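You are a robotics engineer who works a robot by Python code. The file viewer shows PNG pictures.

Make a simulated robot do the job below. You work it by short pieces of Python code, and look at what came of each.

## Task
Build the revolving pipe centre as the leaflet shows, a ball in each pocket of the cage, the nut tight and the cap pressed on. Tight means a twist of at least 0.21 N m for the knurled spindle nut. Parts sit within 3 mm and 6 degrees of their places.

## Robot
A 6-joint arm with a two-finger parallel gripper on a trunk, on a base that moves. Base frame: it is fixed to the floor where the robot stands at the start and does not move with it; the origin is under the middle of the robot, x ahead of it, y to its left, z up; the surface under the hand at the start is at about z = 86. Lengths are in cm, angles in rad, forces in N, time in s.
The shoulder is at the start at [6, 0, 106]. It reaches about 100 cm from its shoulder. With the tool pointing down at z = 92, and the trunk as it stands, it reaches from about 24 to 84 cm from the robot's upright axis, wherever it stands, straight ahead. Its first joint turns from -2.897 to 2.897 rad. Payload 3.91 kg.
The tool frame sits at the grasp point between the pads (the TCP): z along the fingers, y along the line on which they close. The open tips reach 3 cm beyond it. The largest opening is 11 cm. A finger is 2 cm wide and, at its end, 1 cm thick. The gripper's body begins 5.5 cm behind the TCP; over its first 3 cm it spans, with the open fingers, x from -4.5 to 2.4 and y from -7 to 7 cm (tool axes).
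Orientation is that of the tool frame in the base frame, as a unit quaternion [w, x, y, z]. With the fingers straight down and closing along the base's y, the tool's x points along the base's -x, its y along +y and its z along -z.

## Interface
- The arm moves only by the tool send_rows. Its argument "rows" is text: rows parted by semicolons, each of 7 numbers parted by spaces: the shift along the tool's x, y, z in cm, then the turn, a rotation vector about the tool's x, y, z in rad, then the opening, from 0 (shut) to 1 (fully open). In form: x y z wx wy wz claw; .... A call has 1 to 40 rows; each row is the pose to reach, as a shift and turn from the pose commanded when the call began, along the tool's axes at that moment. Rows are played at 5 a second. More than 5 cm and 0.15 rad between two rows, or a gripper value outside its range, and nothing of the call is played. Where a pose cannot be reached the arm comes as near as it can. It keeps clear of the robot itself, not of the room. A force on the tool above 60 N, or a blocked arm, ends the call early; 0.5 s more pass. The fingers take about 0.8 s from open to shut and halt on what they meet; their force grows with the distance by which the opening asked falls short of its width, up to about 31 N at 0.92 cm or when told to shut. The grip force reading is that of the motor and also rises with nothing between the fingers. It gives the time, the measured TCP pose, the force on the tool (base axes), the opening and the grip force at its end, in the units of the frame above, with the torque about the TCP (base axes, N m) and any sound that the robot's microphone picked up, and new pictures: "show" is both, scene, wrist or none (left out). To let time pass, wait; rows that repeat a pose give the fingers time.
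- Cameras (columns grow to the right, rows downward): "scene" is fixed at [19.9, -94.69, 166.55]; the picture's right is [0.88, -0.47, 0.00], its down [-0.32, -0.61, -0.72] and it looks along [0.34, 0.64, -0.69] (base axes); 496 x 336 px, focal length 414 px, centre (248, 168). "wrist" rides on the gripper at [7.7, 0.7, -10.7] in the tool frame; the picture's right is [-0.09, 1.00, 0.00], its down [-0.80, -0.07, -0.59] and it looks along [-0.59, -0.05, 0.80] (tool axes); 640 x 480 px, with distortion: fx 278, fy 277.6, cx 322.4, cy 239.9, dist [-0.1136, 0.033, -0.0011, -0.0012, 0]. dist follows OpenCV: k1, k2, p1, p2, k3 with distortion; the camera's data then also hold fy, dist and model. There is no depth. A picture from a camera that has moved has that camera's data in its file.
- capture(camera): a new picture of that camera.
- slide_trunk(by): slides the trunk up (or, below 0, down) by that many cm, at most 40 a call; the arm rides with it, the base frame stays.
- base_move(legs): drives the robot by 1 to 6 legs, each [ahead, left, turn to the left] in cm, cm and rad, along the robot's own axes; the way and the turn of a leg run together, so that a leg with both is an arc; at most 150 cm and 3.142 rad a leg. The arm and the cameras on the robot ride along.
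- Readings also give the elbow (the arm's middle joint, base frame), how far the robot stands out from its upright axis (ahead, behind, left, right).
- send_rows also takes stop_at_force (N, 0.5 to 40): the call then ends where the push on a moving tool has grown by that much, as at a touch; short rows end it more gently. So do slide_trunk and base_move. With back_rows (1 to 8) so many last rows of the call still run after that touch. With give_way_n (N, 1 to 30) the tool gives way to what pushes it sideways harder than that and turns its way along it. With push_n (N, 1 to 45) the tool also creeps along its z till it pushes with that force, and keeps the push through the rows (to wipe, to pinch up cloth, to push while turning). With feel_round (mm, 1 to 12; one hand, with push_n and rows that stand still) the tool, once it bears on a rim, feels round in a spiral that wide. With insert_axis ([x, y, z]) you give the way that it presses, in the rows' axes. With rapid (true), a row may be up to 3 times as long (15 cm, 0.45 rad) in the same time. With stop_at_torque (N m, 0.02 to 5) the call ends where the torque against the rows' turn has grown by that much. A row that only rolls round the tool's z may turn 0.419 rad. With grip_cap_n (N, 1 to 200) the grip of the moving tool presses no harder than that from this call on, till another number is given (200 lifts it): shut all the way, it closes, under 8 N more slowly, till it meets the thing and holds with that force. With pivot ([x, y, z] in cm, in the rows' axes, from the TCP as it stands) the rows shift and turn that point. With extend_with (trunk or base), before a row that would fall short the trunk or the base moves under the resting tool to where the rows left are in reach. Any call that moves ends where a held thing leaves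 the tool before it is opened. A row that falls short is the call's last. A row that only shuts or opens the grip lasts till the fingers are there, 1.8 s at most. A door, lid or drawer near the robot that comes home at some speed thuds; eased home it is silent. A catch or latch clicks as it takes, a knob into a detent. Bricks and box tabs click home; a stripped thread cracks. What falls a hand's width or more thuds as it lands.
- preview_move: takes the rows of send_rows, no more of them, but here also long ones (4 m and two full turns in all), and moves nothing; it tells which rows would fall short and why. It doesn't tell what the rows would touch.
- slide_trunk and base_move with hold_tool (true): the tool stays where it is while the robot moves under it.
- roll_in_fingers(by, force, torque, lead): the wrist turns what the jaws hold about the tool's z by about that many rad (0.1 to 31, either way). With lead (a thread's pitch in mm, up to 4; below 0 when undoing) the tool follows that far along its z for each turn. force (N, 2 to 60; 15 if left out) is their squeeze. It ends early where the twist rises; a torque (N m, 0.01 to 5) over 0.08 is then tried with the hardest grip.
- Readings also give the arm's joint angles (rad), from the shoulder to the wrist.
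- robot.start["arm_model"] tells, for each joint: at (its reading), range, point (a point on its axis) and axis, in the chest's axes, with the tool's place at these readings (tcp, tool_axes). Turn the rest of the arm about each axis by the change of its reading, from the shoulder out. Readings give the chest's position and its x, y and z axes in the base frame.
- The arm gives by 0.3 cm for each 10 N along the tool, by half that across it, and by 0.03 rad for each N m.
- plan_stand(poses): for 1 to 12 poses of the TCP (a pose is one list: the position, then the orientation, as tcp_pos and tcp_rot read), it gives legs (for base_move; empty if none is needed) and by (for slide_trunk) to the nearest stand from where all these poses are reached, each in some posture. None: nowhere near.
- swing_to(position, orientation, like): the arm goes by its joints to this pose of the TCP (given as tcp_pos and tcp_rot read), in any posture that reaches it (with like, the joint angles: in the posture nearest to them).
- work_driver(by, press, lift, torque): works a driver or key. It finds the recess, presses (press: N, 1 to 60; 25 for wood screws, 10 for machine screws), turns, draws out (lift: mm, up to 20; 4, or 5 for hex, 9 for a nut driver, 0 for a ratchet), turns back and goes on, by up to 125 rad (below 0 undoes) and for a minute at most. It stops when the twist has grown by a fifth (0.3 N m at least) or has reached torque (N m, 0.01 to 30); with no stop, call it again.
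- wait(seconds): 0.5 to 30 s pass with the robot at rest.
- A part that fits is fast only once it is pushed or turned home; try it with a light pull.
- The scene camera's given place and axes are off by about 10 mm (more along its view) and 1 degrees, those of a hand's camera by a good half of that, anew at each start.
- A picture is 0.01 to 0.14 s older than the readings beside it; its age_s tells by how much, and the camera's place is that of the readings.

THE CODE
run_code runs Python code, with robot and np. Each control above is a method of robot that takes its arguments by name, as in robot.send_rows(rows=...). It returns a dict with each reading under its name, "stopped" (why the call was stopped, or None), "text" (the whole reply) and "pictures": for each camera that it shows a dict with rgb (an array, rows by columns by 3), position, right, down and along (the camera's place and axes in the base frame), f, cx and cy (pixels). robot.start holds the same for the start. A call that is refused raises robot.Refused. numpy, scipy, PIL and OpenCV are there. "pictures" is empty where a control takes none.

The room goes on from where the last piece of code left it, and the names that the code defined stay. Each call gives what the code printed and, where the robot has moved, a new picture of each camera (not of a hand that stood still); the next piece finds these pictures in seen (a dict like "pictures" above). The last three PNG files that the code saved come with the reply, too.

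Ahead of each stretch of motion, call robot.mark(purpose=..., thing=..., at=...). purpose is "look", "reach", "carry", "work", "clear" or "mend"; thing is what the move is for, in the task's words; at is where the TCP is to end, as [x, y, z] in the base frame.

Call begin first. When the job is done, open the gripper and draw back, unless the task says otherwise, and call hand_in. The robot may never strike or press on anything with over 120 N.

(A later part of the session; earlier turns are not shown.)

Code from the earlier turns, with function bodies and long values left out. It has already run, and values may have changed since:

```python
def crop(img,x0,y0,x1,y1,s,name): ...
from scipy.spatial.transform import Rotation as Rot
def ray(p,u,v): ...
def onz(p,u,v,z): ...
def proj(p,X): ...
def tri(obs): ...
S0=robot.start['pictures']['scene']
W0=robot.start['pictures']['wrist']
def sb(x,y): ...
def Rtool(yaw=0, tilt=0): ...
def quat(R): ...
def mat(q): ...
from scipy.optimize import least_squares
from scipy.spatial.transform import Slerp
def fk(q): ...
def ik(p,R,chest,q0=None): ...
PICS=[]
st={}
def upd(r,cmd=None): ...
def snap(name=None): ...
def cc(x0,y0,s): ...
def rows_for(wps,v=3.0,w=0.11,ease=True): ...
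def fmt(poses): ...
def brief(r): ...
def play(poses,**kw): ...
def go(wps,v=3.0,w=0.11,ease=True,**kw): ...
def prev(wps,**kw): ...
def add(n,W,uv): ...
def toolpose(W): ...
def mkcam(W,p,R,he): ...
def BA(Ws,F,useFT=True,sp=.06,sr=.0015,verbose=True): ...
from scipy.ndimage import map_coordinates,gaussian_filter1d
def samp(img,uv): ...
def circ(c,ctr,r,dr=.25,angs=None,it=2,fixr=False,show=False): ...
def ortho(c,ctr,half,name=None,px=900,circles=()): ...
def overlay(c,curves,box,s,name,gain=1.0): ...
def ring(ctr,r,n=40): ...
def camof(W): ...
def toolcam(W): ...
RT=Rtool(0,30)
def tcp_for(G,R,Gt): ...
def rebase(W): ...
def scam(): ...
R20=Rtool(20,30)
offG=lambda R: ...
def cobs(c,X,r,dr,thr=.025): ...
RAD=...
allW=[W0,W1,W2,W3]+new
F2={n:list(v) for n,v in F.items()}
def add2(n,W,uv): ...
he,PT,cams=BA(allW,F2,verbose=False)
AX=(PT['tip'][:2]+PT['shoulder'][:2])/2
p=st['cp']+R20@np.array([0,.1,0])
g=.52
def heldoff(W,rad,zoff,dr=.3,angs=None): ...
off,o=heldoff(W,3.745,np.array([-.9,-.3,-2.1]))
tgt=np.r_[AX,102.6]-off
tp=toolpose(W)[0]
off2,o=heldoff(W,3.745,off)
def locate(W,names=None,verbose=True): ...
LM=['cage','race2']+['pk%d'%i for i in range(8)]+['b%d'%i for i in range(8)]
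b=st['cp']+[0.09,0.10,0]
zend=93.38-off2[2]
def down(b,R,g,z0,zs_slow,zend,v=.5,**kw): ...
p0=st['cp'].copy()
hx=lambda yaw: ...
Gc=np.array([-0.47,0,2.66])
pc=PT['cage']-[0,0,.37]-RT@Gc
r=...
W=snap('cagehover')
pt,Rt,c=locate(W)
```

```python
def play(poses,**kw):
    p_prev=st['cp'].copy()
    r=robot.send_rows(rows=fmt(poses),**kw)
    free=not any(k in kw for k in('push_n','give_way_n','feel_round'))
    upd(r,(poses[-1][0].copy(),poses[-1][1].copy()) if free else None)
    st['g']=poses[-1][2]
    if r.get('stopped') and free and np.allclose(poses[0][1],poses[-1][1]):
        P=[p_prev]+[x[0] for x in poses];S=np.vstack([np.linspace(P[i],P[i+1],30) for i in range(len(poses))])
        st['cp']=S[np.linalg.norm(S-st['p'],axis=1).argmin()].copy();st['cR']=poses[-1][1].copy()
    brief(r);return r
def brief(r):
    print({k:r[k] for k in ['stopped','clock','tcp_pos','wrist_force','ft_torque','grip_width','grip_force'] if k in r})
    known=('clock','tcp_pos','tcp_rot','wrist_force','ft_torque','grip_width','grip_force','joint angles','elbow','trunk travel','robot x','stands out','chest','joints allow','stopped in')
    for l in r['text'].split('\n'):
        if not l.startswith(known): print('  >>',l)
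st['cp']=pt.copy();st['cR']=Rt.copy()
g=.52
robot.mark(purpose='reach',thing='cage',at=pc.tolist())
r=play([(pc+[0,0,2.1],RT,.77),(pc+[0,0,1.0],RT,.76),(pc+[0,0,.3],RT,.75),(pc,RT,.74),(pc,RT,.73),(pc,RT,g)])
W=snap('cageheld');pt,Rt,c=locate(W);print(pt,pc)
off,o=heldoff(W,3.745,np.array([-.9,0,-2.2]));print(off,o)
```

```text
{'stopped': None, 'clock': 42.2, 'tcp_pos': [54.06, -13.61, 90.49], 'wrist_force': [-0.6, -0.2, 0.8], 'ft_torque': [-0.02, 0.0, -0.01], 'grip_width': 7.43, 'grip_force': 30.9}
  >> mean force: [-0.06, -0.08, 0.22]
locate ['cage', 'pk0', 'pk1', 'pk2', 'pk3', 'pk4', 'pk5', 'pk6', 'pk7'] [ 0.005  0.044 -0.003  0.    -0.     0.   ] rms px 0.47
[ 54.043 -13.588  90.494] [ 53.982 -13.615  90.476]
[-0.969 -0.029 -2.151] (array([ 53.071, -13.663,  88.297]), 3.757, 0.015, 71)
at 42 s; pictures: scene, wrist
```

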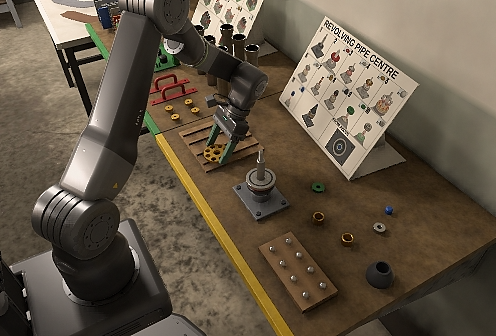

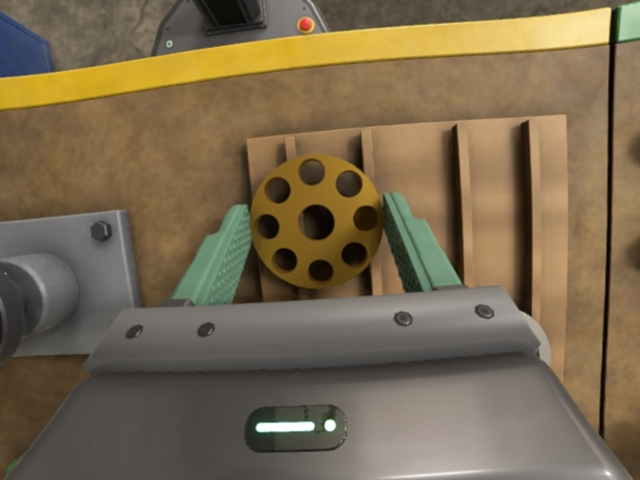

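```python
LM=['race2']+['b%d'%i for i in range(8)]
p=st['cp'].copy();tgt=np.r_[AX,102.6]-off
robot.mark(purpose='carry',thing='cage',at=(np.r_[AX,94.2]-off).tolist())
r=go([(p+[0,0,3],RT,g),(p+[.6,-2.5,10],RT,g),([56,-23.5,107.2],RT,g),(tgt+[-.1,1.5,2.6],RT,g),(tgt+[0,0,1.8],RT,g),(tgt,RT,g)],v=2.6)
W=snap('cagehover2');pt,Rt,c=locate(W);print(pt,st['cp'],Rot.from_matrix(Rt@st['cR'].T).as_rotvec())
off2,o=heldoff(W,3.745,off);print(off2,'held',pt+off2,circ(c,pt+off2,.98,.15))
print('shoulder',circ(c,np.r_[AX,99.3],.97,.15),'stud',circ(c,np.r_[AX,102.45],.48,.15))
h=pt+off2
ortho(c,np.r_[AX,102.45],1.5,'a.png',circles=[(*AX,.48),(h[0],h[1],.98)]);
```

```text
{'stopped': None, 'clock': 45.6, 'tcp_pos': [57.33, -33.0, 104.65], 'wrist_force': [0.5, -0.2, -1.4], 'ft_torque': [-0.02, 0.0, 0.01], 'grip_width': 7.42, 'grip_force': 31.1}
locate ['race2', 'b0', 'b1', 'b3', 'b4', 'b5', 'b6'] [-0.064 -0.046 -0.098  0.     0.    -0.001] rms px 0.24
[ 57.17  -33.056 104.585] [ 57.243 -33.015 104.751] [0.002 0.001 0.002]
[-0.962 -0.026 -2.208] held [ 56.208 -33.082 102.376] (array([ 56.223, -33.156, 102.376]), 0.967, 0.023, 71)
shoulder (array([ 56.222, -33.089,  99.3  ]), 0.975, 0.012, 72) stud (array([ 56.165, -33.036, 102.45 ]), 0.448, 0.018, 72)
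at 46 s; pictures: scene, wrist, a.png
```

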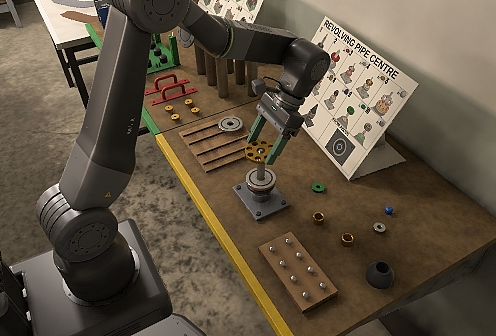

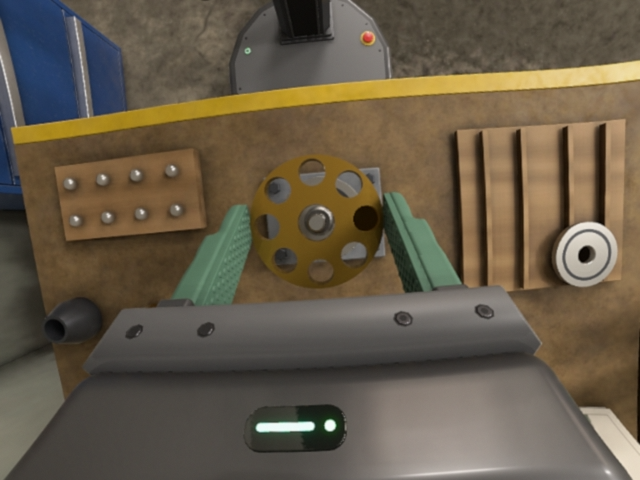

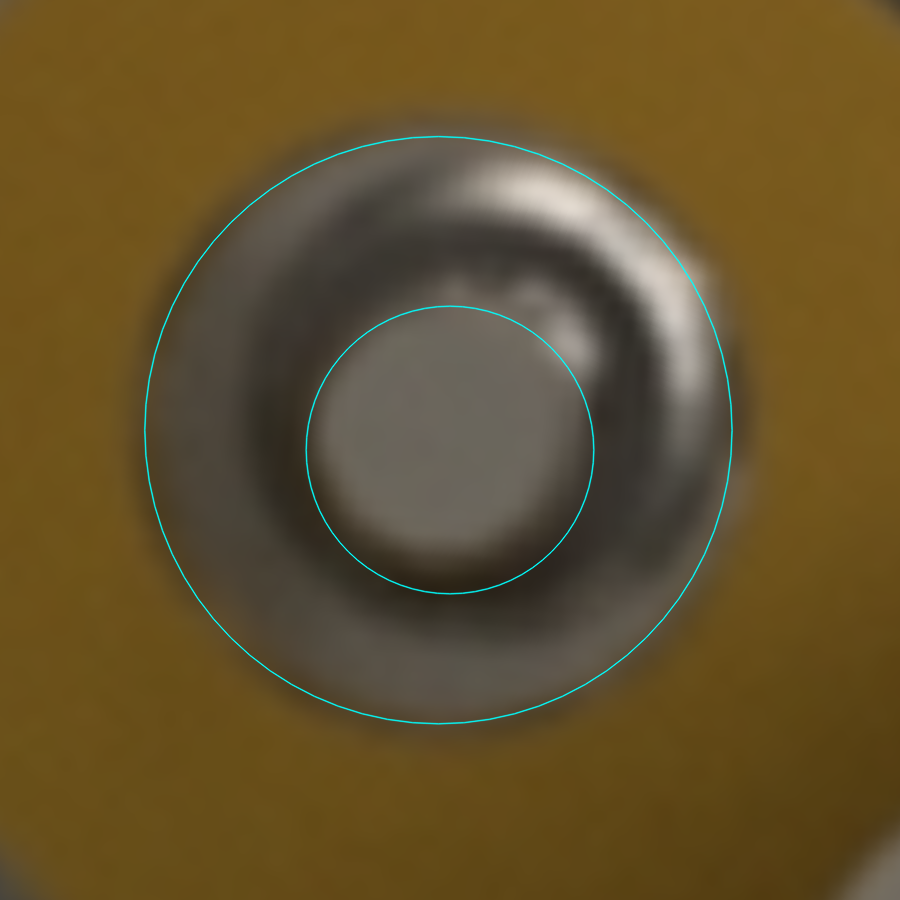

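```python
st['cp']=pt.copy();b=st['cp']+[-0.01,0.02,0];zend=94.3-off2[2];print(zend)
r=down(b,RT,g,b[2],None,zend,stop_at_force=7)
W=snap('cagedown');pt,Rt,c=locate(W);o3=heldoff(W,3.745,off2);print(pt,o3,pt+o3[0])
```

```text
96.50841864042673
{'stopped': "stopped in row 22: the force on the tool changed by as much as was asked; the commanded pose now lies on the row's line, as far along as the tool got", 'clock': 50.8, 'tcp_pos': [57.23, -33.07, 96.45], 'wrist_force': [1.8, 0.1, -1.2], 'ft_torque': [-0.01, -0.05, -0.01], 'grip_width': 7.43, 'grip_force': 31.0}
locate ['b0', 'b2', 'b4', 'b6'] [ 0.02   0.012 -0.063  0.    -0.001 -0.   ] rms px 0.24
[ 57.264 -33.068  96.379] (array([-0.965, -0.024, -2.2  ]), (array([ 56.28 , -33.104,  94.234]), 3.747, 0.015, 72)) [ 56.299 -33.092  94.179]
at 51 s; pictures: scene, wrist
```

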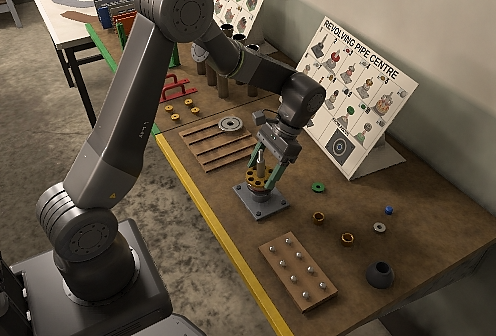

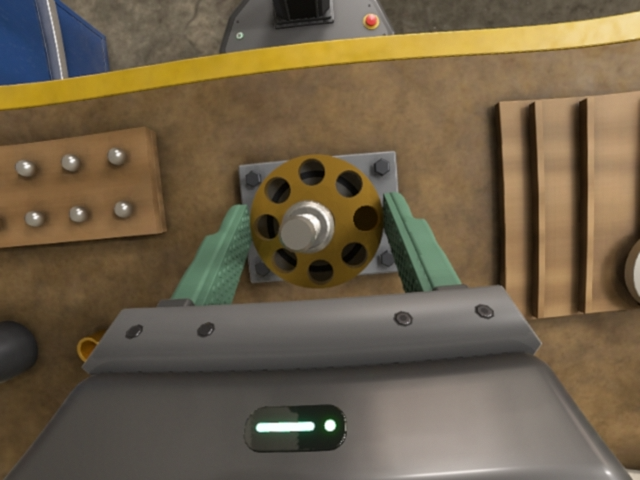

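```python
p0=st['cp'].copy()
robot.mark(purpose='clear',thing='cage',at=(p0+[4.8,0,3]).tolist())
r=play([(p0,RT,.77)])
W=snap('cagereleased');pt,Rt,c=locate(W);print(pt)
o=circ(c,np.r_[AX,94.15],3.75,.25);print(o,'z',c['position'][2]-(c['position'][2]-94.15)*3.745/o[1])
for i in range(8):
    a=np.radians(45*i);o=circ(c,np.r_[AX+2.8*np.array([np.cos(a),np.sin(a)]),94.15],.71,.2,it=3);d=o[0][:2]-AX;print(i,o,np.linalg.norm(d),np.degrees(np.arctan2(d[1],d[0])))
crop(W['rgb'],220,140,420,310,6,'a.png')
```

```text
{'stopped': None, 'clock': 51.6, 'tcp_pos': [57.18, -33.02, 96.44], 'wrist_force': [-0.5, 0.5, -0.1], 'ft_torque': [-0.02, -0.04, -0.04], 'grip_width': 8.45, 'grip_force': 0.2}
  >> mean force: [0.51, 0.23, 0.0]
locate ['b0', 'b1', 'b2', 'b4', 'b5', 'b6'] [ 0.007  0.026 -0.047  0.    -0.     0.   ] rms px 0.34
[ 57.196 -33.009  96.385]
(array([ 56.275, -33.08 ,  94.15 ]), 3.731, 0.011, 67) z 94.09201338056796
0 (array([ 58.972, -33.022,  94.15 ]), 0.653, 0.021, 72) 2.697764199157008 0.4525532182554627
1 (array([ 58.211, -31.089,  94.15 ]), 0.715, 0.009, 69) 2.75203208547942 45.25818031186081
2 (array([ 56.218, -30.33 ,  94.15 ]), 0.692, 0.011, 72) 2.7136783082960676 91.18590082000482
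3 (array([ 54.28 , -31.129,  94.15 ]), 0.727, 0.01, 72) 2.7638889609087953 136.16030369490477
4 (array([ 53.479, -33.115,  94.15 ]), 0.726, 0.001, 72) 2.7956792093633505 -178.52386365707218
5 (array([ 54.315, -35.08 ,  94.15 ]), 0.727, 0.01, 72) 2.825449591111973 -133.88014460019176
6 (array([ 56.285, -35.768,  94.15 ]), 0.641, 0.025, 72) 2.724534876632558 -89.7666187438654
7 (array([ 58.185, -34.961,  94.15 ]), 0.648, 0.028, 72) 2.707281833703521 -45.09904270379338
at 52 s; pictures: scene, wrist, a.png
```

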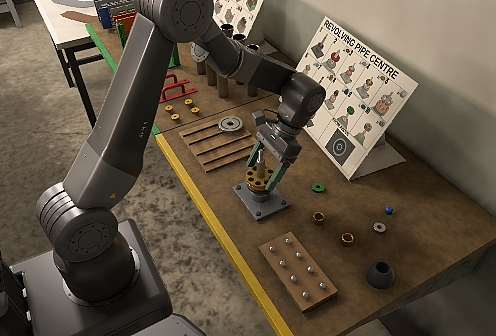

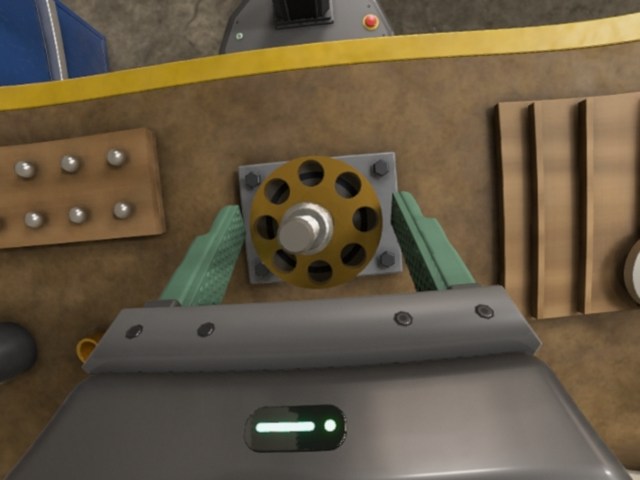

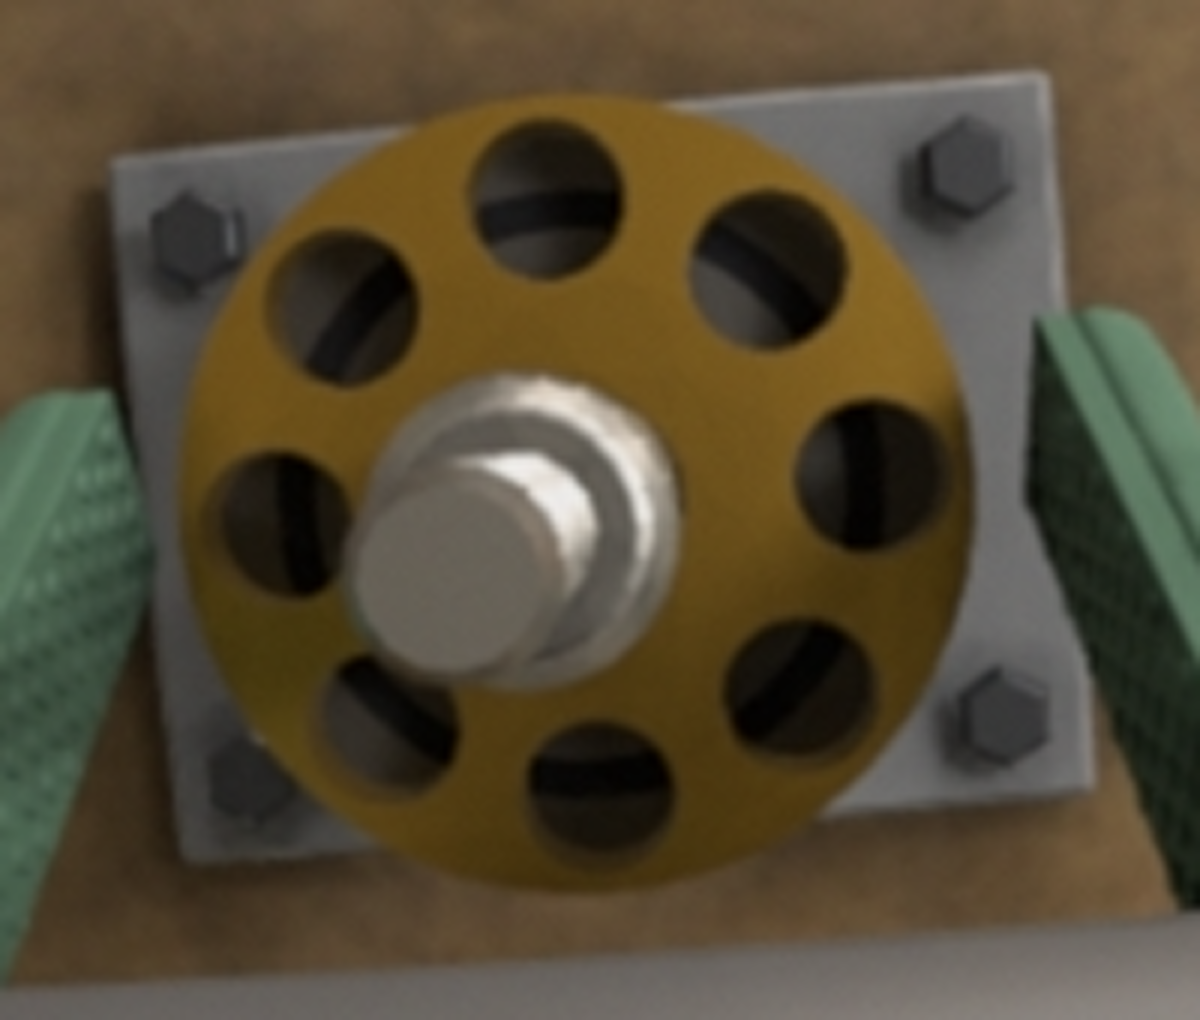

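```python
CG=np.array([56.275,-33.075]);ZC=94.12
for i in range(8):
    a=np.radians(45*i+.7);PT['q%d'%i]=np.r_[CG+2.79*np.array([np.cos(a),np.sin(a)]),ZC];RAD['q%d'%i]=(.72,.16)
OBS=[(np.r_[AX,z],.99) for z in np.arange(94,99.3,.4)]+[(np.r_[AX,z],.5) for z in np.arange(99.3,102.2,.3)]+[(q,0.) for q in ring(np.r_[AX,102.55],.45,8)]
def clearance(poses,obs=None,sub=4):
    obs=obs or OBS;O=np.array([o[0] for o in obs]);rr=np.array([o[1] for o in obs]);best=(99,None)
    prevp=(st['cp'],st['cR'],st['g'])
    for k,(p,R,g) in enumerate(poses):
        sl=Slerp([0,1],Rot.from_matrix([prevp[1],R]))
        for t in np.linspace(0,1,sub+1)[1:]:
            pp=prevp[0]*(1-t)+p*t;RR=sl(t).as_matrix();h=max(.6,(prevp[2]*(1-t)+g*t)*5.5);L=(O-pp)@RR
            boxes={'body':([-4.5,-7,-8.5],[2.4,7,-5.5]),'cam':([5,-2,-14],[10.5,3.5,-9])}
            for s in(-1,1):
                boxes['tip%d'%s]=([-1,min(s*h,s*(h+1)),.5],[1,max(s*h,s*(h+1)),3]);boxes['f%d'%s]=([-1,min(s*h,s*(h+1.9)),-5.5],[1,max(s*h,s*(h+1.9)),.8])
            for n,(lo,hi) in boxes.items():
                d=(np.linalg.norm(np.maximum(np.maximum(lo-L,L-hi),0),axis=1)-rr).min()
                if d<best[0]: best=(round(float(d),2),n,k)
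        prevp=(p,R,g)
    return best
def smooth(wps,n=2):
    """round the corners of a waypoint list (ends kept)"""
    W_=[(st['cp'],st['cR'],st['g'])]+[(np.array(a,float),b,c_) for a,b,c_ in wps]
    def mix(A,B,t): return (A[0]*(1-t)+B[0]*t,Slerp([0,1],Rot.from_matrix([A[1],B[1]]))(t).as_matrix(),A[2]*(1-t)+B[2]*t)
    for _ in range(n):
        N=[W_[0]]
        for i in range(len(W_)-1):
            if i>0: N.append(mix(W_[i],W_[i+1],.25))
            if i<len(W_)-2: N.append(mix(W_[i],W_[i+1],.75))
        W_=N+[W_[-1]]
    return W_[1:]
st['cp']=pt.copy();p0=pt.copy()
Rm=Rtool(-45+.7,0);GB=2.62;go_=.24
pb=PT['b4']*[1,1,0]+[0,0,88.2+GB]
wp=smooth([(p0+[1.5,0,1.8],RT,.78),(p0+[5.5,0,3.6],RT,.78),([62,-41.5,100],Rtool(-8,24),.7),([57,-48,98],Rtool(-32,7),.4),(pb+[0,0,5],Rm,.26),(pb+[0,0,2.2],Rm,go_)])
rows=rows_for(wp,2.8,.12);print(len(rows),clearance(rows))
assert clearance(rows)[0]>.5
robot.mark(purpose='reach',thing='ball',at=pb.tolist())
r=play(rows)
LM=['b%d'%i for i in range(8)]+['q%d'%i for i in range(8)]
W=snap('b4hover');pt,Rt,c=locate(W);print(pt,st['cp'],Rot.from_matrix(Rt@st['cR'].T).as_rotvec())
overlay(c,[ring(PT['b%d'%i],.6,16) for i in range(8)],(180,60,460,310),4,'a.png');
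```

```text
13 (1.36, 'body', 0)
{'stopped': None, 'clock': 55.3, 'tcp_pos': [54.52, -49.57, 93.23], 'wrist_force': [-1.3, -0.2, 0.2], 'ft_torque': [0.0, 0.04, 0.0], 'grip_width': 2.66, 'grip_force': 0.2}
locate ['b0', 'b1', 'b2', 'b3', 'b4', 'b6'] [-0.024  0.019 -0.247  0.001 -0.    -0.001] rms px 0.3
[ 54.45  -49.487  92.953] [ 54.177 -49.542  93.02 ] [0.003 0.001 0.001]
at 55 s; pictures: scene, wrist, a.png
```

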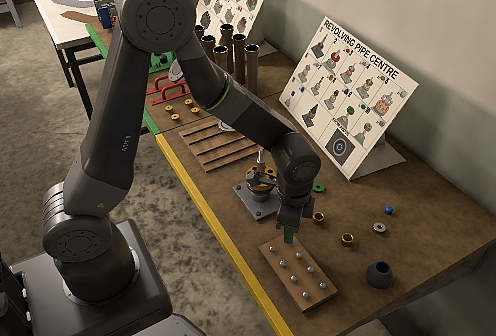

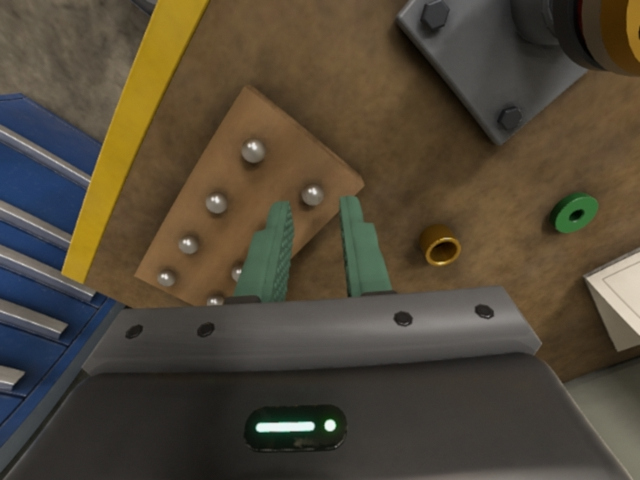

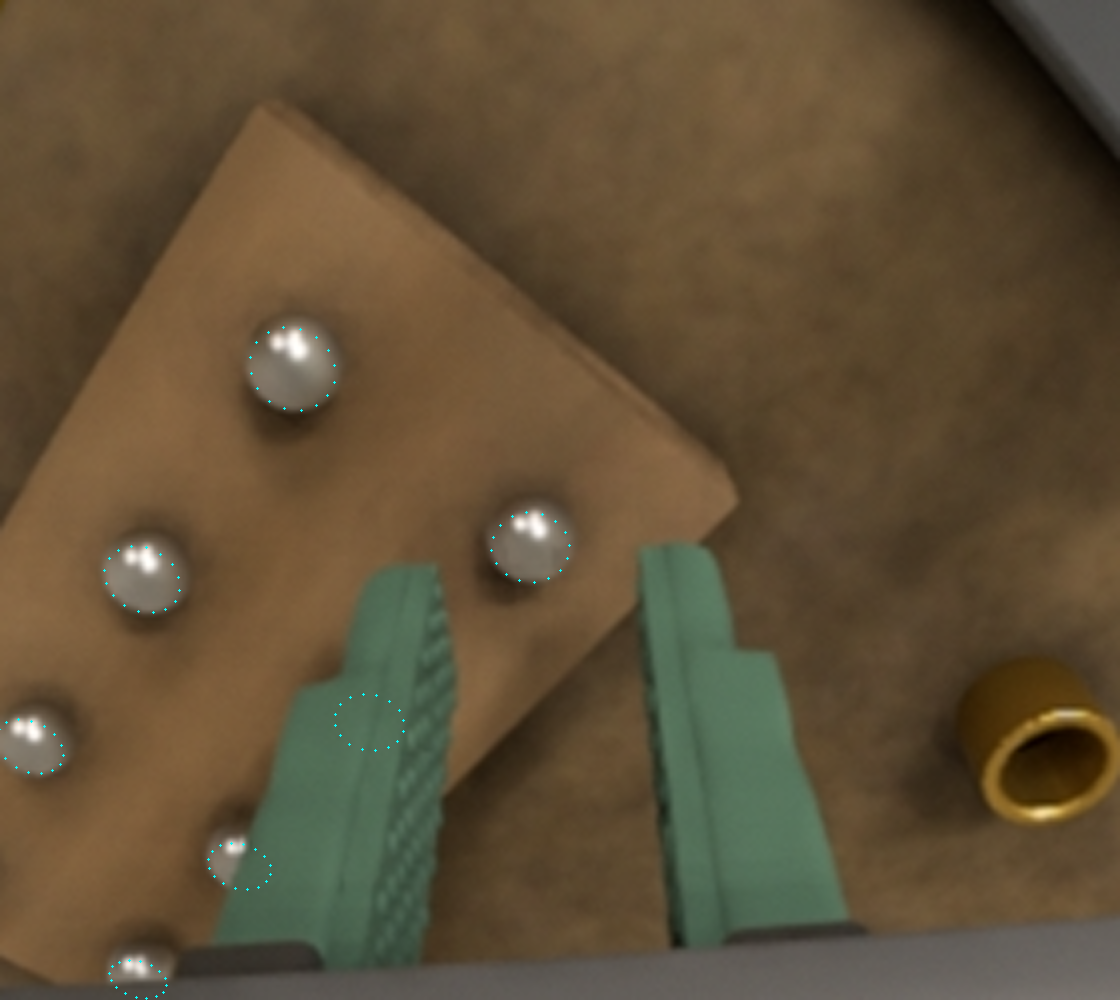

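```python
def sph(c,X,r=.63,dr=.2,it=3,angs=None,fixr=False):
    X=np.array(X,float);o=c['position'];D=np.linalg.norm(X-o)
    angs=np.radians(np.arange(0,360,5) if angs is None else angs)
    for k in range(it):
        d=(X-o)/np.linalg.norm(X-o);X=o+d*D;e1=c['right']-d*(c['right']@d);e1/=np.linalg.norm(e1);e2=np.cross(d,e1)
        u=np.outer(np.cos(angs),e1)+np.outer(np.sin(angs),e2);rs=np.linspace(r-dr,r+dr,41);P=X+u[:,None]*rs[None,:,None]
        I=samp(c['rgb'],proj(c,P.reshape(-1,3)).reshape(len(angs),-1,2))
        I=(I[...,2]+12)/(I[...,0]+12)*100+I[...,2]*.25      # grey ball against brown, green or yellow
        g_=-gaussian_filter1d(I,2.5,axis=1,order=1,mode='nearest');j=g_.argmax(1);ok=(j>2)&(j<38)
        E=np.stack([np.cos(angs)*rs[j],np.sin(angs)*rs[j]],1)[ok]
        s=least_squares(lambda x:np.r_[np.linalg.norm(E-x[:2],axis=1)-x[2],(x[2]-r)*(100 if fixr else 0)],[0,0,r],loss='cauchy',f_scale=.02)
        X=X+e1*s.x[0]+e2*s.x[1];r=s.x[2]
    return X,round(float(r),3),round(float(np.median(abs(s.fun))),3),int(ok.sum())
_cobs=cobs
def obs_of(c,n,thr=.03):
    if n[0]=='b' and n[1].isdigit():
        try: X,rr,e,k=sph(c,PT[n])
        except Exception: return None
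        return proj(c,X)[0] if e<thr and k>=66 and .55<rr<.72 else None
    return cobs(c,PT[n],*RAD[n],thr=thr)
W5=W;byname={p['name']:p for p in PICS}
allW2=allW+[byname['race1hover2'],byname['cagedown'],W5]
F3={n:[o for o in v if not(n[0]=='b' and n[1].isdigit() and o[0] is not S0 and o[0] is not W0)] for n,v in F2.items()}
for k,Wk in enumerate(allW2):
    ck=cams[k] if k<len(allW) else locate(Wk,names=['b%d'%i for i in range(8)]+['race2'],verbose=False)[2]
    if Wk is W0: continue
    got=[]
    for i in range(8):
        n='b%d'%i;u=proj(ck,PT[n])[0]
        if 15<u[0]<625 and 15<u[1]<290:
            uv=obs_of(ck,n)
            if uv is not None: F3[n].append((Wk,*uv));got.append((n,sph(ck,PT[n])[1]))
    print(Wk.get('name'),got)
crop(W5['rgb'],390,0,640,280,4,'a.png')
```

```text
afterbase [('b0', 0.618), ('b1', 0.62), ('b2', 0.618), ('b3', 0.614), ('b4', 0.642), ('b5', 0.655), ('b6', 0.614), ('b7', 0.596)]
overspindle [('b0', 0.654), ('b1', 0.615), ('b2', 0.608), ('b4', 0.631), ('b5', 0.621), ('b6', 0.623), ('b7', 0.628)]
overred []
redopen []
redhover [('b0', 0.636), ('b1', 0.604), ('b2', 0.625), ('b3', 0.63), ('b4', 0.622), ('b5', 0.622), ('b6', 0.628), ('b7', 0.611)]
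redhover2 [('b0', 0.616), ('b1', 0.623), ('b2', 0.616), ('b4', 0.604), ('b5', 0.656), ('b6', 0.604), ('b7', 0.6)]
reddown2 [('b0', 0.57), ('b1', 0.592), ('b4', 0.599), ('b5', 0.587), ('b6', 0.569)]
race1hover []
race1hover2 [('b0', 0.631), ('b1', 0.622), ('b2', 0.631), ('b3', 0.627), ('b4', 0.614), ('b5', 0.614), ('b7', 0.602)]
cagedown [('b0', 0.596), ('b1', 0.6), ('b4', 0.637), ('b5', 0.573), ('b6', 0.565)]
b4hover [('b0', 0.65), ('b1', 0.57), ('b4', 0.668)]
at 55 s; pictures: a.png
```

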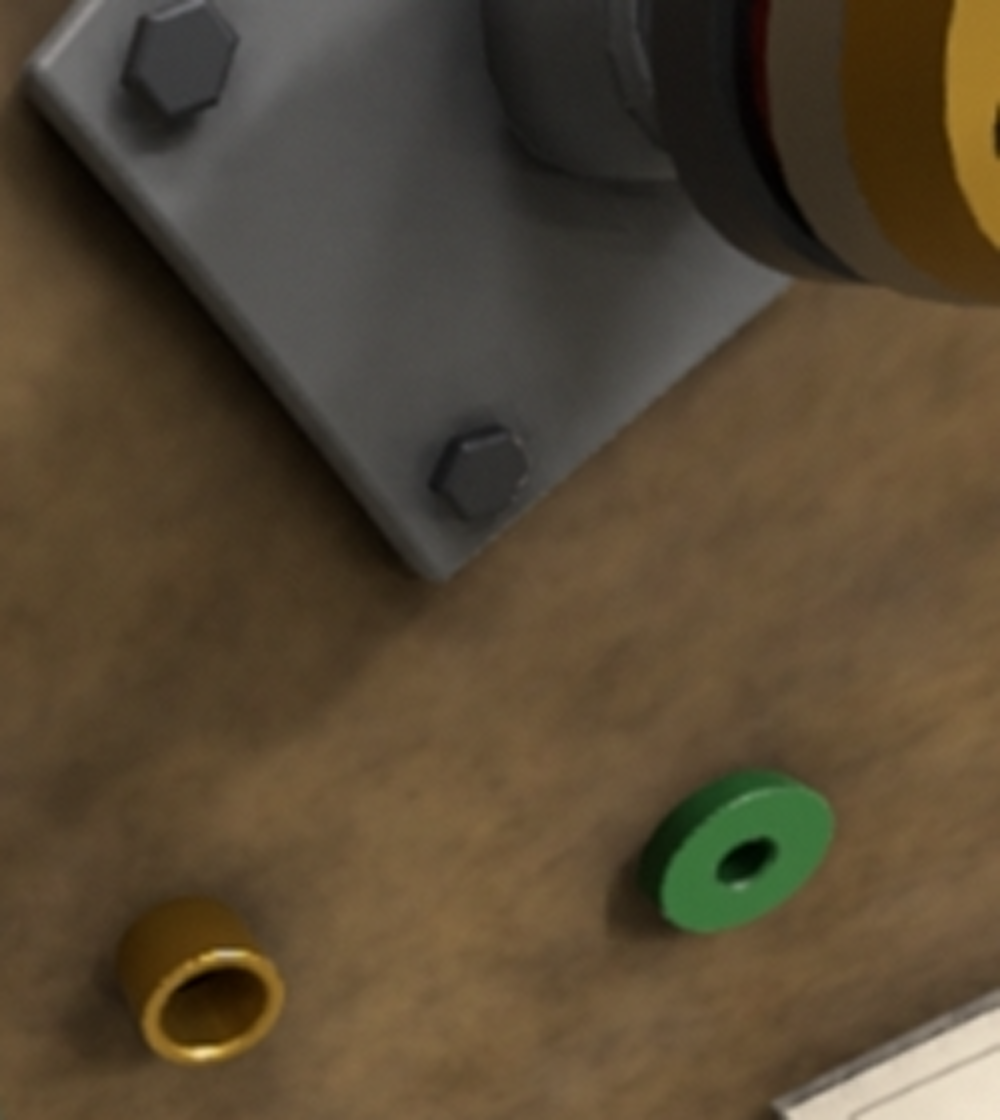

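```python
def add3(n,W,uv): F3[n]=[o for o in F3.get(n,[]) if o[0] is not W]+[(W,*uv)]
a=cc(390,0,4)
for n,xy in dict(bolt0=(186,58),bolt2=(486,478),green=(746,863),bush1=(213,1005)).items(): add3(n,W5,a(*xy))
a=cc(180,60,4)
for n,xy in dict(b0=(294,364),b1=(146,573),b4=(531,541),b2=(32,737)).items(): add3(n,W5,a(*xy))
a=cc(220,140,6);Wc=byname['cagereleased']
for n,xy in dict(bolt0=(189,237),bolt1=(965,161),bolt3=(1005,720),pc0=(110,159),pc1=(1048,71),pc3=(1097,788),tip=(452,581)).items(): add3(n,byname['cagedown'],a(*xy)) if False else add3(n,Wc,a(*xy))
allW2=allW+[byname['race1hover2'],byname['cagedown'],W5,Wc]
he_,PT_,cams_=BA(allW2,F3,useFT=False,sp=.08);print(PT_['b4'],PT_['tip'])
he_,PT_,cams_=BA(allW2,F3,sp=.08)
for n in PT_:
    if n[:2]!='pk' and n[0] not in 'kh': print(n,PT_[n],PT_[n]-PT[n])
```

```text
he [ 0.352  0.318 -0.131  0.007  0.007  0.004] [0.112 0.119 0.138 0.002 0.001 0.002]
scene [-0.283 -1.506  0.295  0.007  0.017 -0.013] ft [-0. -0.]
[[-0.003 -0.061 -0.021  0.    -0.     0.001]
 [ 0.    -0.012 -0.003 -0.001  0.    -0.   ]
 [ 0.022 -0.029  0.     0.    -0.     0.001]
 [ 0.066  0.001  0.055  0.001  0.     0.001]
 [ 0.035 -0.018  0.044 -0.001  0.     0.001]
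 [-0.056  0.012  0.006 -0.001  0.    -0.002]
 [ 0.007  0.019  0.057 -0.001  0.001  0.   ]
 [-0.004  0.021 -0.008 -0.    -0.001 -0.001]
 [-0.066  0.021 -0.026  0.001 -0.    -0.002]
 [ 0.02   0.036  0.036 -0.001  0.    -0.   ]
 [-0.028 -0.013 -0.011  0.     0.    -0.   ]
 [-0.015 -0.025 -0.092  0.    -0.001  0.002]
 [ 0.021  0.054 -0.044 -0.     0.001 -0.001]]
[0.22, 0.18, 0.16, 0.1, 0.04, 0.09, 0.12, 0.19, 0.22, 0.13, 0.18, 0.12, 0.28, 0.24, 0.0]
[ 54.176 -49.483  88.302] [ 56.259 -32.991 102.768]
he [0.228 0.252 0.091 0.008 0.006 0.003] [0.037 0.026 0.064 0.002 0.001 0.001]
scene [-0.098 -1.562  0.115  0.006  0.019 -0.013] ft [-0.049 -0.04 ]
[[-0.064 -0.072 -0.022  0.001  0.     0.001]
 [-0.041 -0.004 -0.001 -0.001  0.     0.   ]
 [ 0.065 -0.026 -0.001  0.    -0.     0.001]
 [ 0.061 -0.016  0.055  0.001  0.     0.001]
 [ 0.02  -0.04   0.048 -0.001  0.     0.001]
 [-0.022  0.011  0.008 -0.001  0.    -0.002]
 [ 0.036  0.017  0.061 -0.001  0.001  0.   ]
 [ 0.015  0.018 -0.002 -0.001 -0.001 -0.002]
 [-0.097  0.02  -0.035  0.001 -0.    -0.002]
 [ 0.024  0.042  0.028 -0.001 -0.    -0.   ]
 [-0.012 -0.018 -0.007  0.     0.    -0.   ]
 [-0.036  0.02  -0.099  0.    -0.001  0.002]
 [ 0.042  0.05  -0.039 -0.001  0.001 -0.001]]
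[0.22, 0.18, 0.16, 0.1, 0.04, 0.09, 0.12, 0.19, 0.22, 0.13, 0.18, 0.12, 0.28, 0.24, 0.25]
b0 [ 49.798 -49.576  88.091] [-0.025 -0.028 -0.105]
b1 [ 49.829 -53.984  88.065] [ 0.001 -0.041 -0.154]
b2 [ 49.847 -58.401  88.016] [-0.025 -0.033 -0.127]
b3 [ 49.911 -62.802  87.995] [-0.012 -0.058 -0.11 ]
b4 [ 54.173 -49.552  88.07 ] [-0.004 -0.01  -0.125]
b5 [ 54.216 -53.935  88.064] [ 0.014 -0.023 -0.131]
b6 [ 54.26  -58.353  88.06 ] [ 0.027 -0.043 -0.178]
b7 [ 54.304 -62.774  88.019] [ 0.005 -0.058 -0.125]
cage [ 53.044 -13.618  88.307] [-0.016 -0.003 -0.001]
race1 [ 61.85  -12.553  88.198] [-0.014 -0.008 -0.012]
race2 [62.545 -3.506 88.201] [-0.015 -0.019  0.009]
red [52.152 -2.621 88.062] [-0.013 -0.005  0.012]
tip [ 56.264 -33.059 102.524] [-0.024 -0.015 -0.024]
bolt0 [ 52.62  -38.361  87.294] [-0.031  0.009  0.034]
bolt1 [ 52.49  -27.969  87.213] [-0.04  -0.002 -0.01 ]
bolt2 [ 60.016 -38.275  87.252] [-0.032 -0.028 -0.013]
pc0 [ 51.34  -39.529  86.692] [-0.034 -0.01  -0.002]
pc1 [ 51.249 -26.687  86.802] [-0.026 -0.003 -0.009]
green [ 71.14  -37.814  86.686] [-0.03  -0.024 -0.056]
cone [ 67.025 -66.205  89.924] [-0.009 -0.036 -0.102]
bush1 [ 64.63  -46.808  87.774] [-0.01   0.016 -0.076]
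bush2 [ 66.653 -55.357  87.799] [-0.009 -0.01  -0.096]
nut [ 75.889 -56.223  86.954] [ 0.045 -0.005 -0.159]
cap [ 81.517 -53.2    87.368] [ 0.056 -0.002 -0.156]
bc0 [ 47.643 -65.139  87.412] [-0.029 -0.021 -0.09 ]
bc1 [ 56.595 -65.101  87.414] [-0.022 -0.026 -0.094]
tc0 [ 47.68  -17.639  86.562] [-0.02  -0.001  0.001]
bolt3 [ 59.885 -27.883  87.253] [-0.008  0.015  0.005]
pc2 [ 61.244 -39.46   86.976] [-0.043 -0.018 -0.006]
pc3 [ 61.113 -26.561  86.848] [-0.039  0.    -0.015]
shoulder [ 56.247 -33.055  99.315] [-0.013 -0.013 -0.027]
tc1 [47.486  2.284 86.672] [-0.012 -0.003  0.021]
at 55 s; pictures: none, as the robot has not moved
```

```python
he=he_;PT.update(PT_);CS=cams_[-1];AX=np.array([56.255,-33.06]);CG=AX+[0.005,-.02]
for i in range(8):
    a=np.radians(45*i+.7);PT['q%d'%i]=np.r_[CG+2.79*np.array([np.cos(a),np.sin(a)]),ZC]
ZB=88.06
def locate(W,names=None,verbose=True):
    p,R=toolpose(W);c=mkcam(W,p,R,he)
    for it in range(2):
        X=[];U=[];got=[];sg=[]
        for n in (names or LM):
            u=proj(c,PT[n])[0]
            if not(12<u[0]<628 and 12<u[1]<295) or (PT[n]-c['position'])@c['along']<4: continue
            uv=obs_of(c,n)
            if uv is not None: X.append(PT[n]);U.append(uv);got.append(n);sg.append(.6 if n[0]=='b' else .3)
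        if not X: break
        sg=np.array(sg)[:,None]
        def f(x):
            c_=mkcam(W,p+x[:3],Rot.from_rotvec(x[3:]).as_matrix()@R,he)
            return np.r_[((proj(c_,X)-U)/sg).ravel(),x[:3]/.08,x[3:]/.0015]
        s=least_squares(f,np.zeros(6),loss='soft_l1');c=mkcam(W,p+s.x[:3],Rot.from_rotvec(s.x[3:]).as_matrix()@R,he)
    if X:
        if verbose: print('locate',got,s.x[:3],'rms',round(float(np.std(s.fun[:-6])),2))
        return p+s.x[:3],Rot.from_rotvec(s.x[3:]).as_matrix()@R,c
    return p,R,c
st['cp']=np.array([54.44,-49.49,93.1])
gb=.05
pb=np.r_[PT['b4'][:2],ZB+GB]
robot.mark(purpose='reach',thing='ball',at=pb.tolist())
r=play([(pb+[0,0,1.6],Rm,.24),(pb+[0,0,.6],Rm,.24),(pb+[0,0,.1],Rm,.24),(pb,Rm,.23),(pb,Rm,gb)])
LM.remove('b4')
W=snap('b4held');pt,Rt,c=locate(W);print(pt,pb)
ct=toolcam(W);o=sph(ct,[0,0,GB]);print(o)
overlay(ct,[np.array([[0,0,GB]]),np.array([[x,y*.6,3] for x in(-1,1) for y in(-1,1)])],(270,170,370,260),10,'a.png');
```

```text
{'stopped': None, 'clock': 57.3, 'tcp_pos': [54.04, -49.63, 90.62], 'wrist_force': [-0.5, 0.5, 1.3], 'ft_torque': [0.0, 0.01, 0.0], 'grip_width': 1.23, 'grip_force': 23.5}
locate ['b0'] [ 0.006  0.041 -0.017] rms 0.14
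[ 53.982 -49.537  90.575] [ 54.173 -49.552  90.68 ]
(array([-0.234,  0.068,  2.482]), 0.498, 0.03, 67)
at 57 s; pictures: scene, wrist, a.png
```

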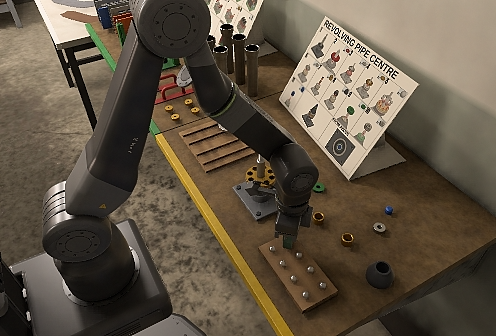

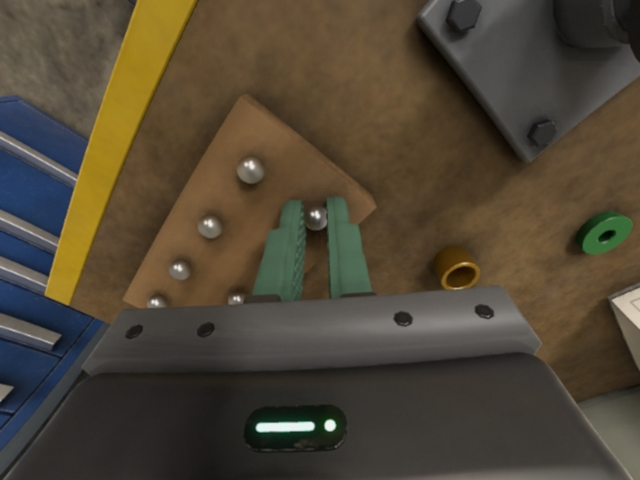

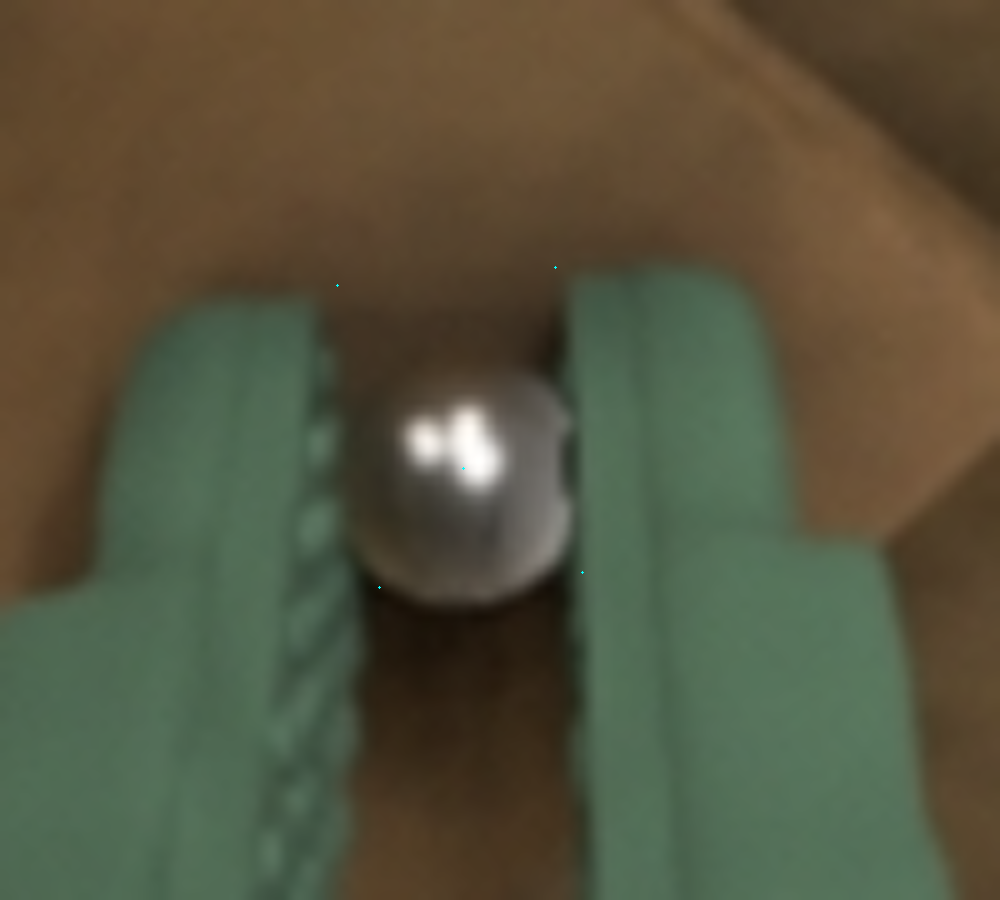

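```python
def pol(phi,rad,z): return np.r_[AX+rad*np.array([np.cos(np.radians(phi)),np.sin(np.radians(phi))]),z]
OBS+= [(q,0.) for q in ring(np.r_[AX,94.15],3.75,30)]+[(q,0.) for q in ring(np.r_[AX,92],3.6,30)]
st['cp']=(pt+pb)/2
bo=Rm@np.array([-0.06,0,0])
tgt=PT['q3']*[1,1,0]+[0,0,98.2]-bo
wp=smooth([(pb+[0,0,3.5],Rm,gb),(pol(250,11,99.3),Rm,gb),(pol(205,7,99.4),Rm,gb),(pol(160,5.6,99.4),Rm,gb),(tgt+[-.3,.3,1.0],Rm,gb),(tgt,Rm,gb)])
rows=rows_for(wp,2.3,.12);print(len(rows),clearance(rows))
assert clearance(rows)[0]>.5
robot.mark(purpose='carry',thing='ball',at=(tgt-[0,0,.7]).tolist())
r=play(rows)
W=snap('q3hover');pt,Rt,c=locate(W);print(pt,st['cp'],Rot.from_matrix(Rt@st['cR'].T).as_rotvec())
overlay(c,[ring(PT['q%d'%i],.725,20) for i in range(8)]+[ring(np.r_[AX,ZC],.98)],(230,150,410,310),6,'a.png',1.3);
```

```text
13 (0.93, 'f1', 12)
{'stopped': None, 'clock': 60.4, 'tcp_pos': [54.04, -31.04, 98.35], 'wrist_force': [-0.2, 0.1, -0.2], 'ft_torque': [0.02, 0.0, 0.0], 'grip_width': 1.24, 'grip_force': 19.2}
locate ['b0', 'b1', 'q1', 'q2'] [-0.088 -0.068 -0.088] rms 1.26
[ 53.914 -31.229  98.225] [ 54.22 -31.09  98.2 ] [ 0.001 -0.    -0.001]
at 60 s; pictures: scene, wrist, a.png
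```

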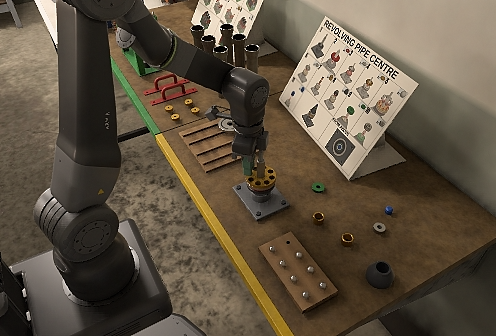

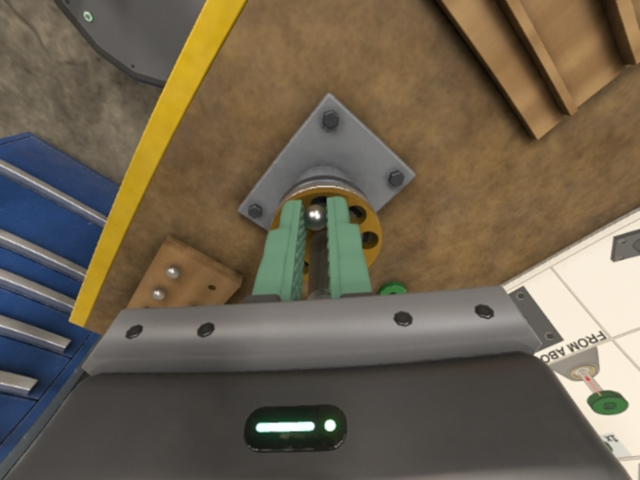

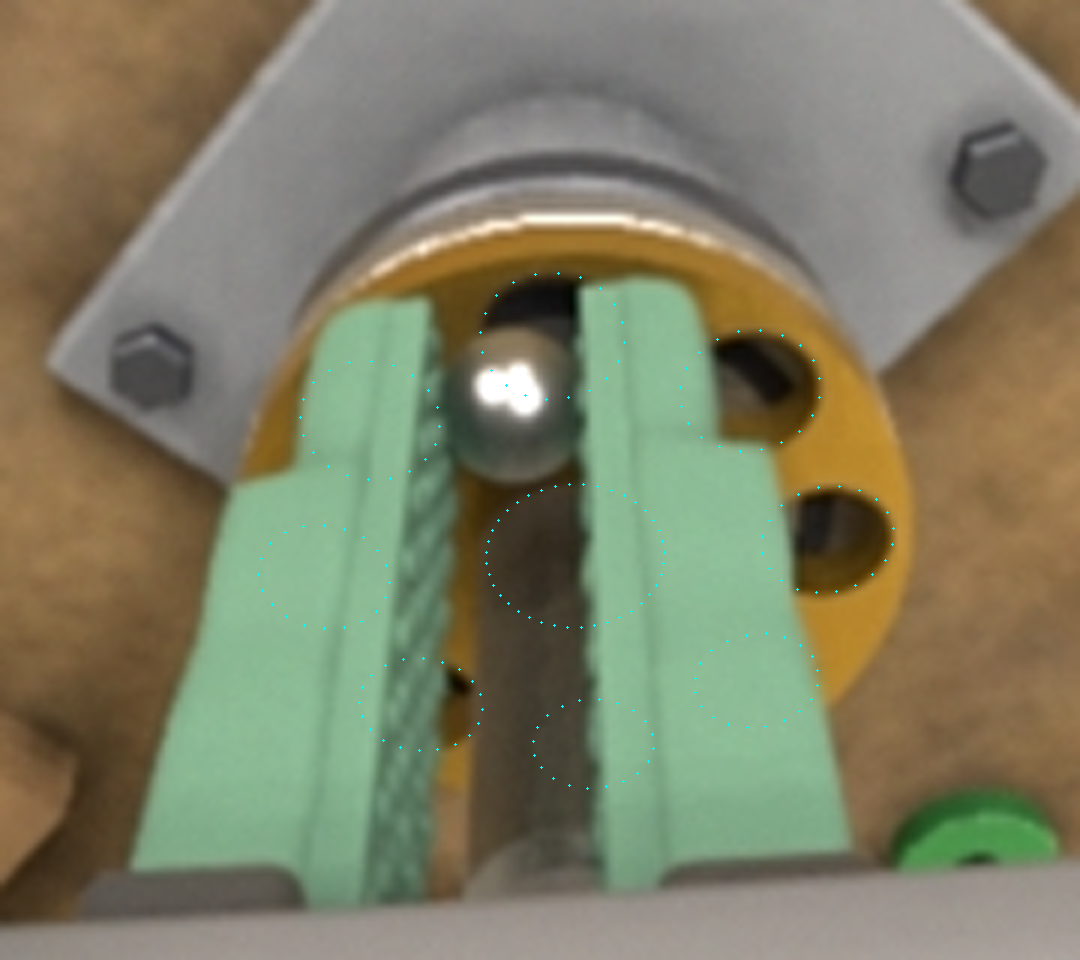

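```python
st['cp']=pt+[0.03,0.02,0]
t=PT['q3']*[1,1,0]+[0,0,97.5]
r=play([(t+[0,0,.4],Rm,gb),(t+[0,0,.12],Rm,gb),(t,Rm,gb)],stop_at_force=5)
W=snap('q3down');pt,Rt,c=locate(W);print(pt,st['cp'])
overlay(c,[ring(PT['q%d'%i],.725,20) for i in range(8)]+[ring(np.r_[AX,ZC],.98)]+[ring(PT['bolt%d'%i],.65,12) for i in range(4)],(230,110,420,310),6,'a.png',1.3);
```

```text
{'stopped': None, 'clock': 61.6, 'tcp_pos': [54.44, -31.12, 97.6], 'wrist_force': [-0.9, 0.7, -0.3], 'ft_torque': [0.01, 0.04, 0.02], 'grip_width': 1.24, 'grip_force': 18.8}
locate ['b0', 'q1', 'q4'] [-0.046 -0.004 -0.203] rms 1.62
[ 54.37  -31.091  97.366] [ 54.263 -31.131  97.5  ]
at 62 s; pictures: scene, wrist, a.png
```

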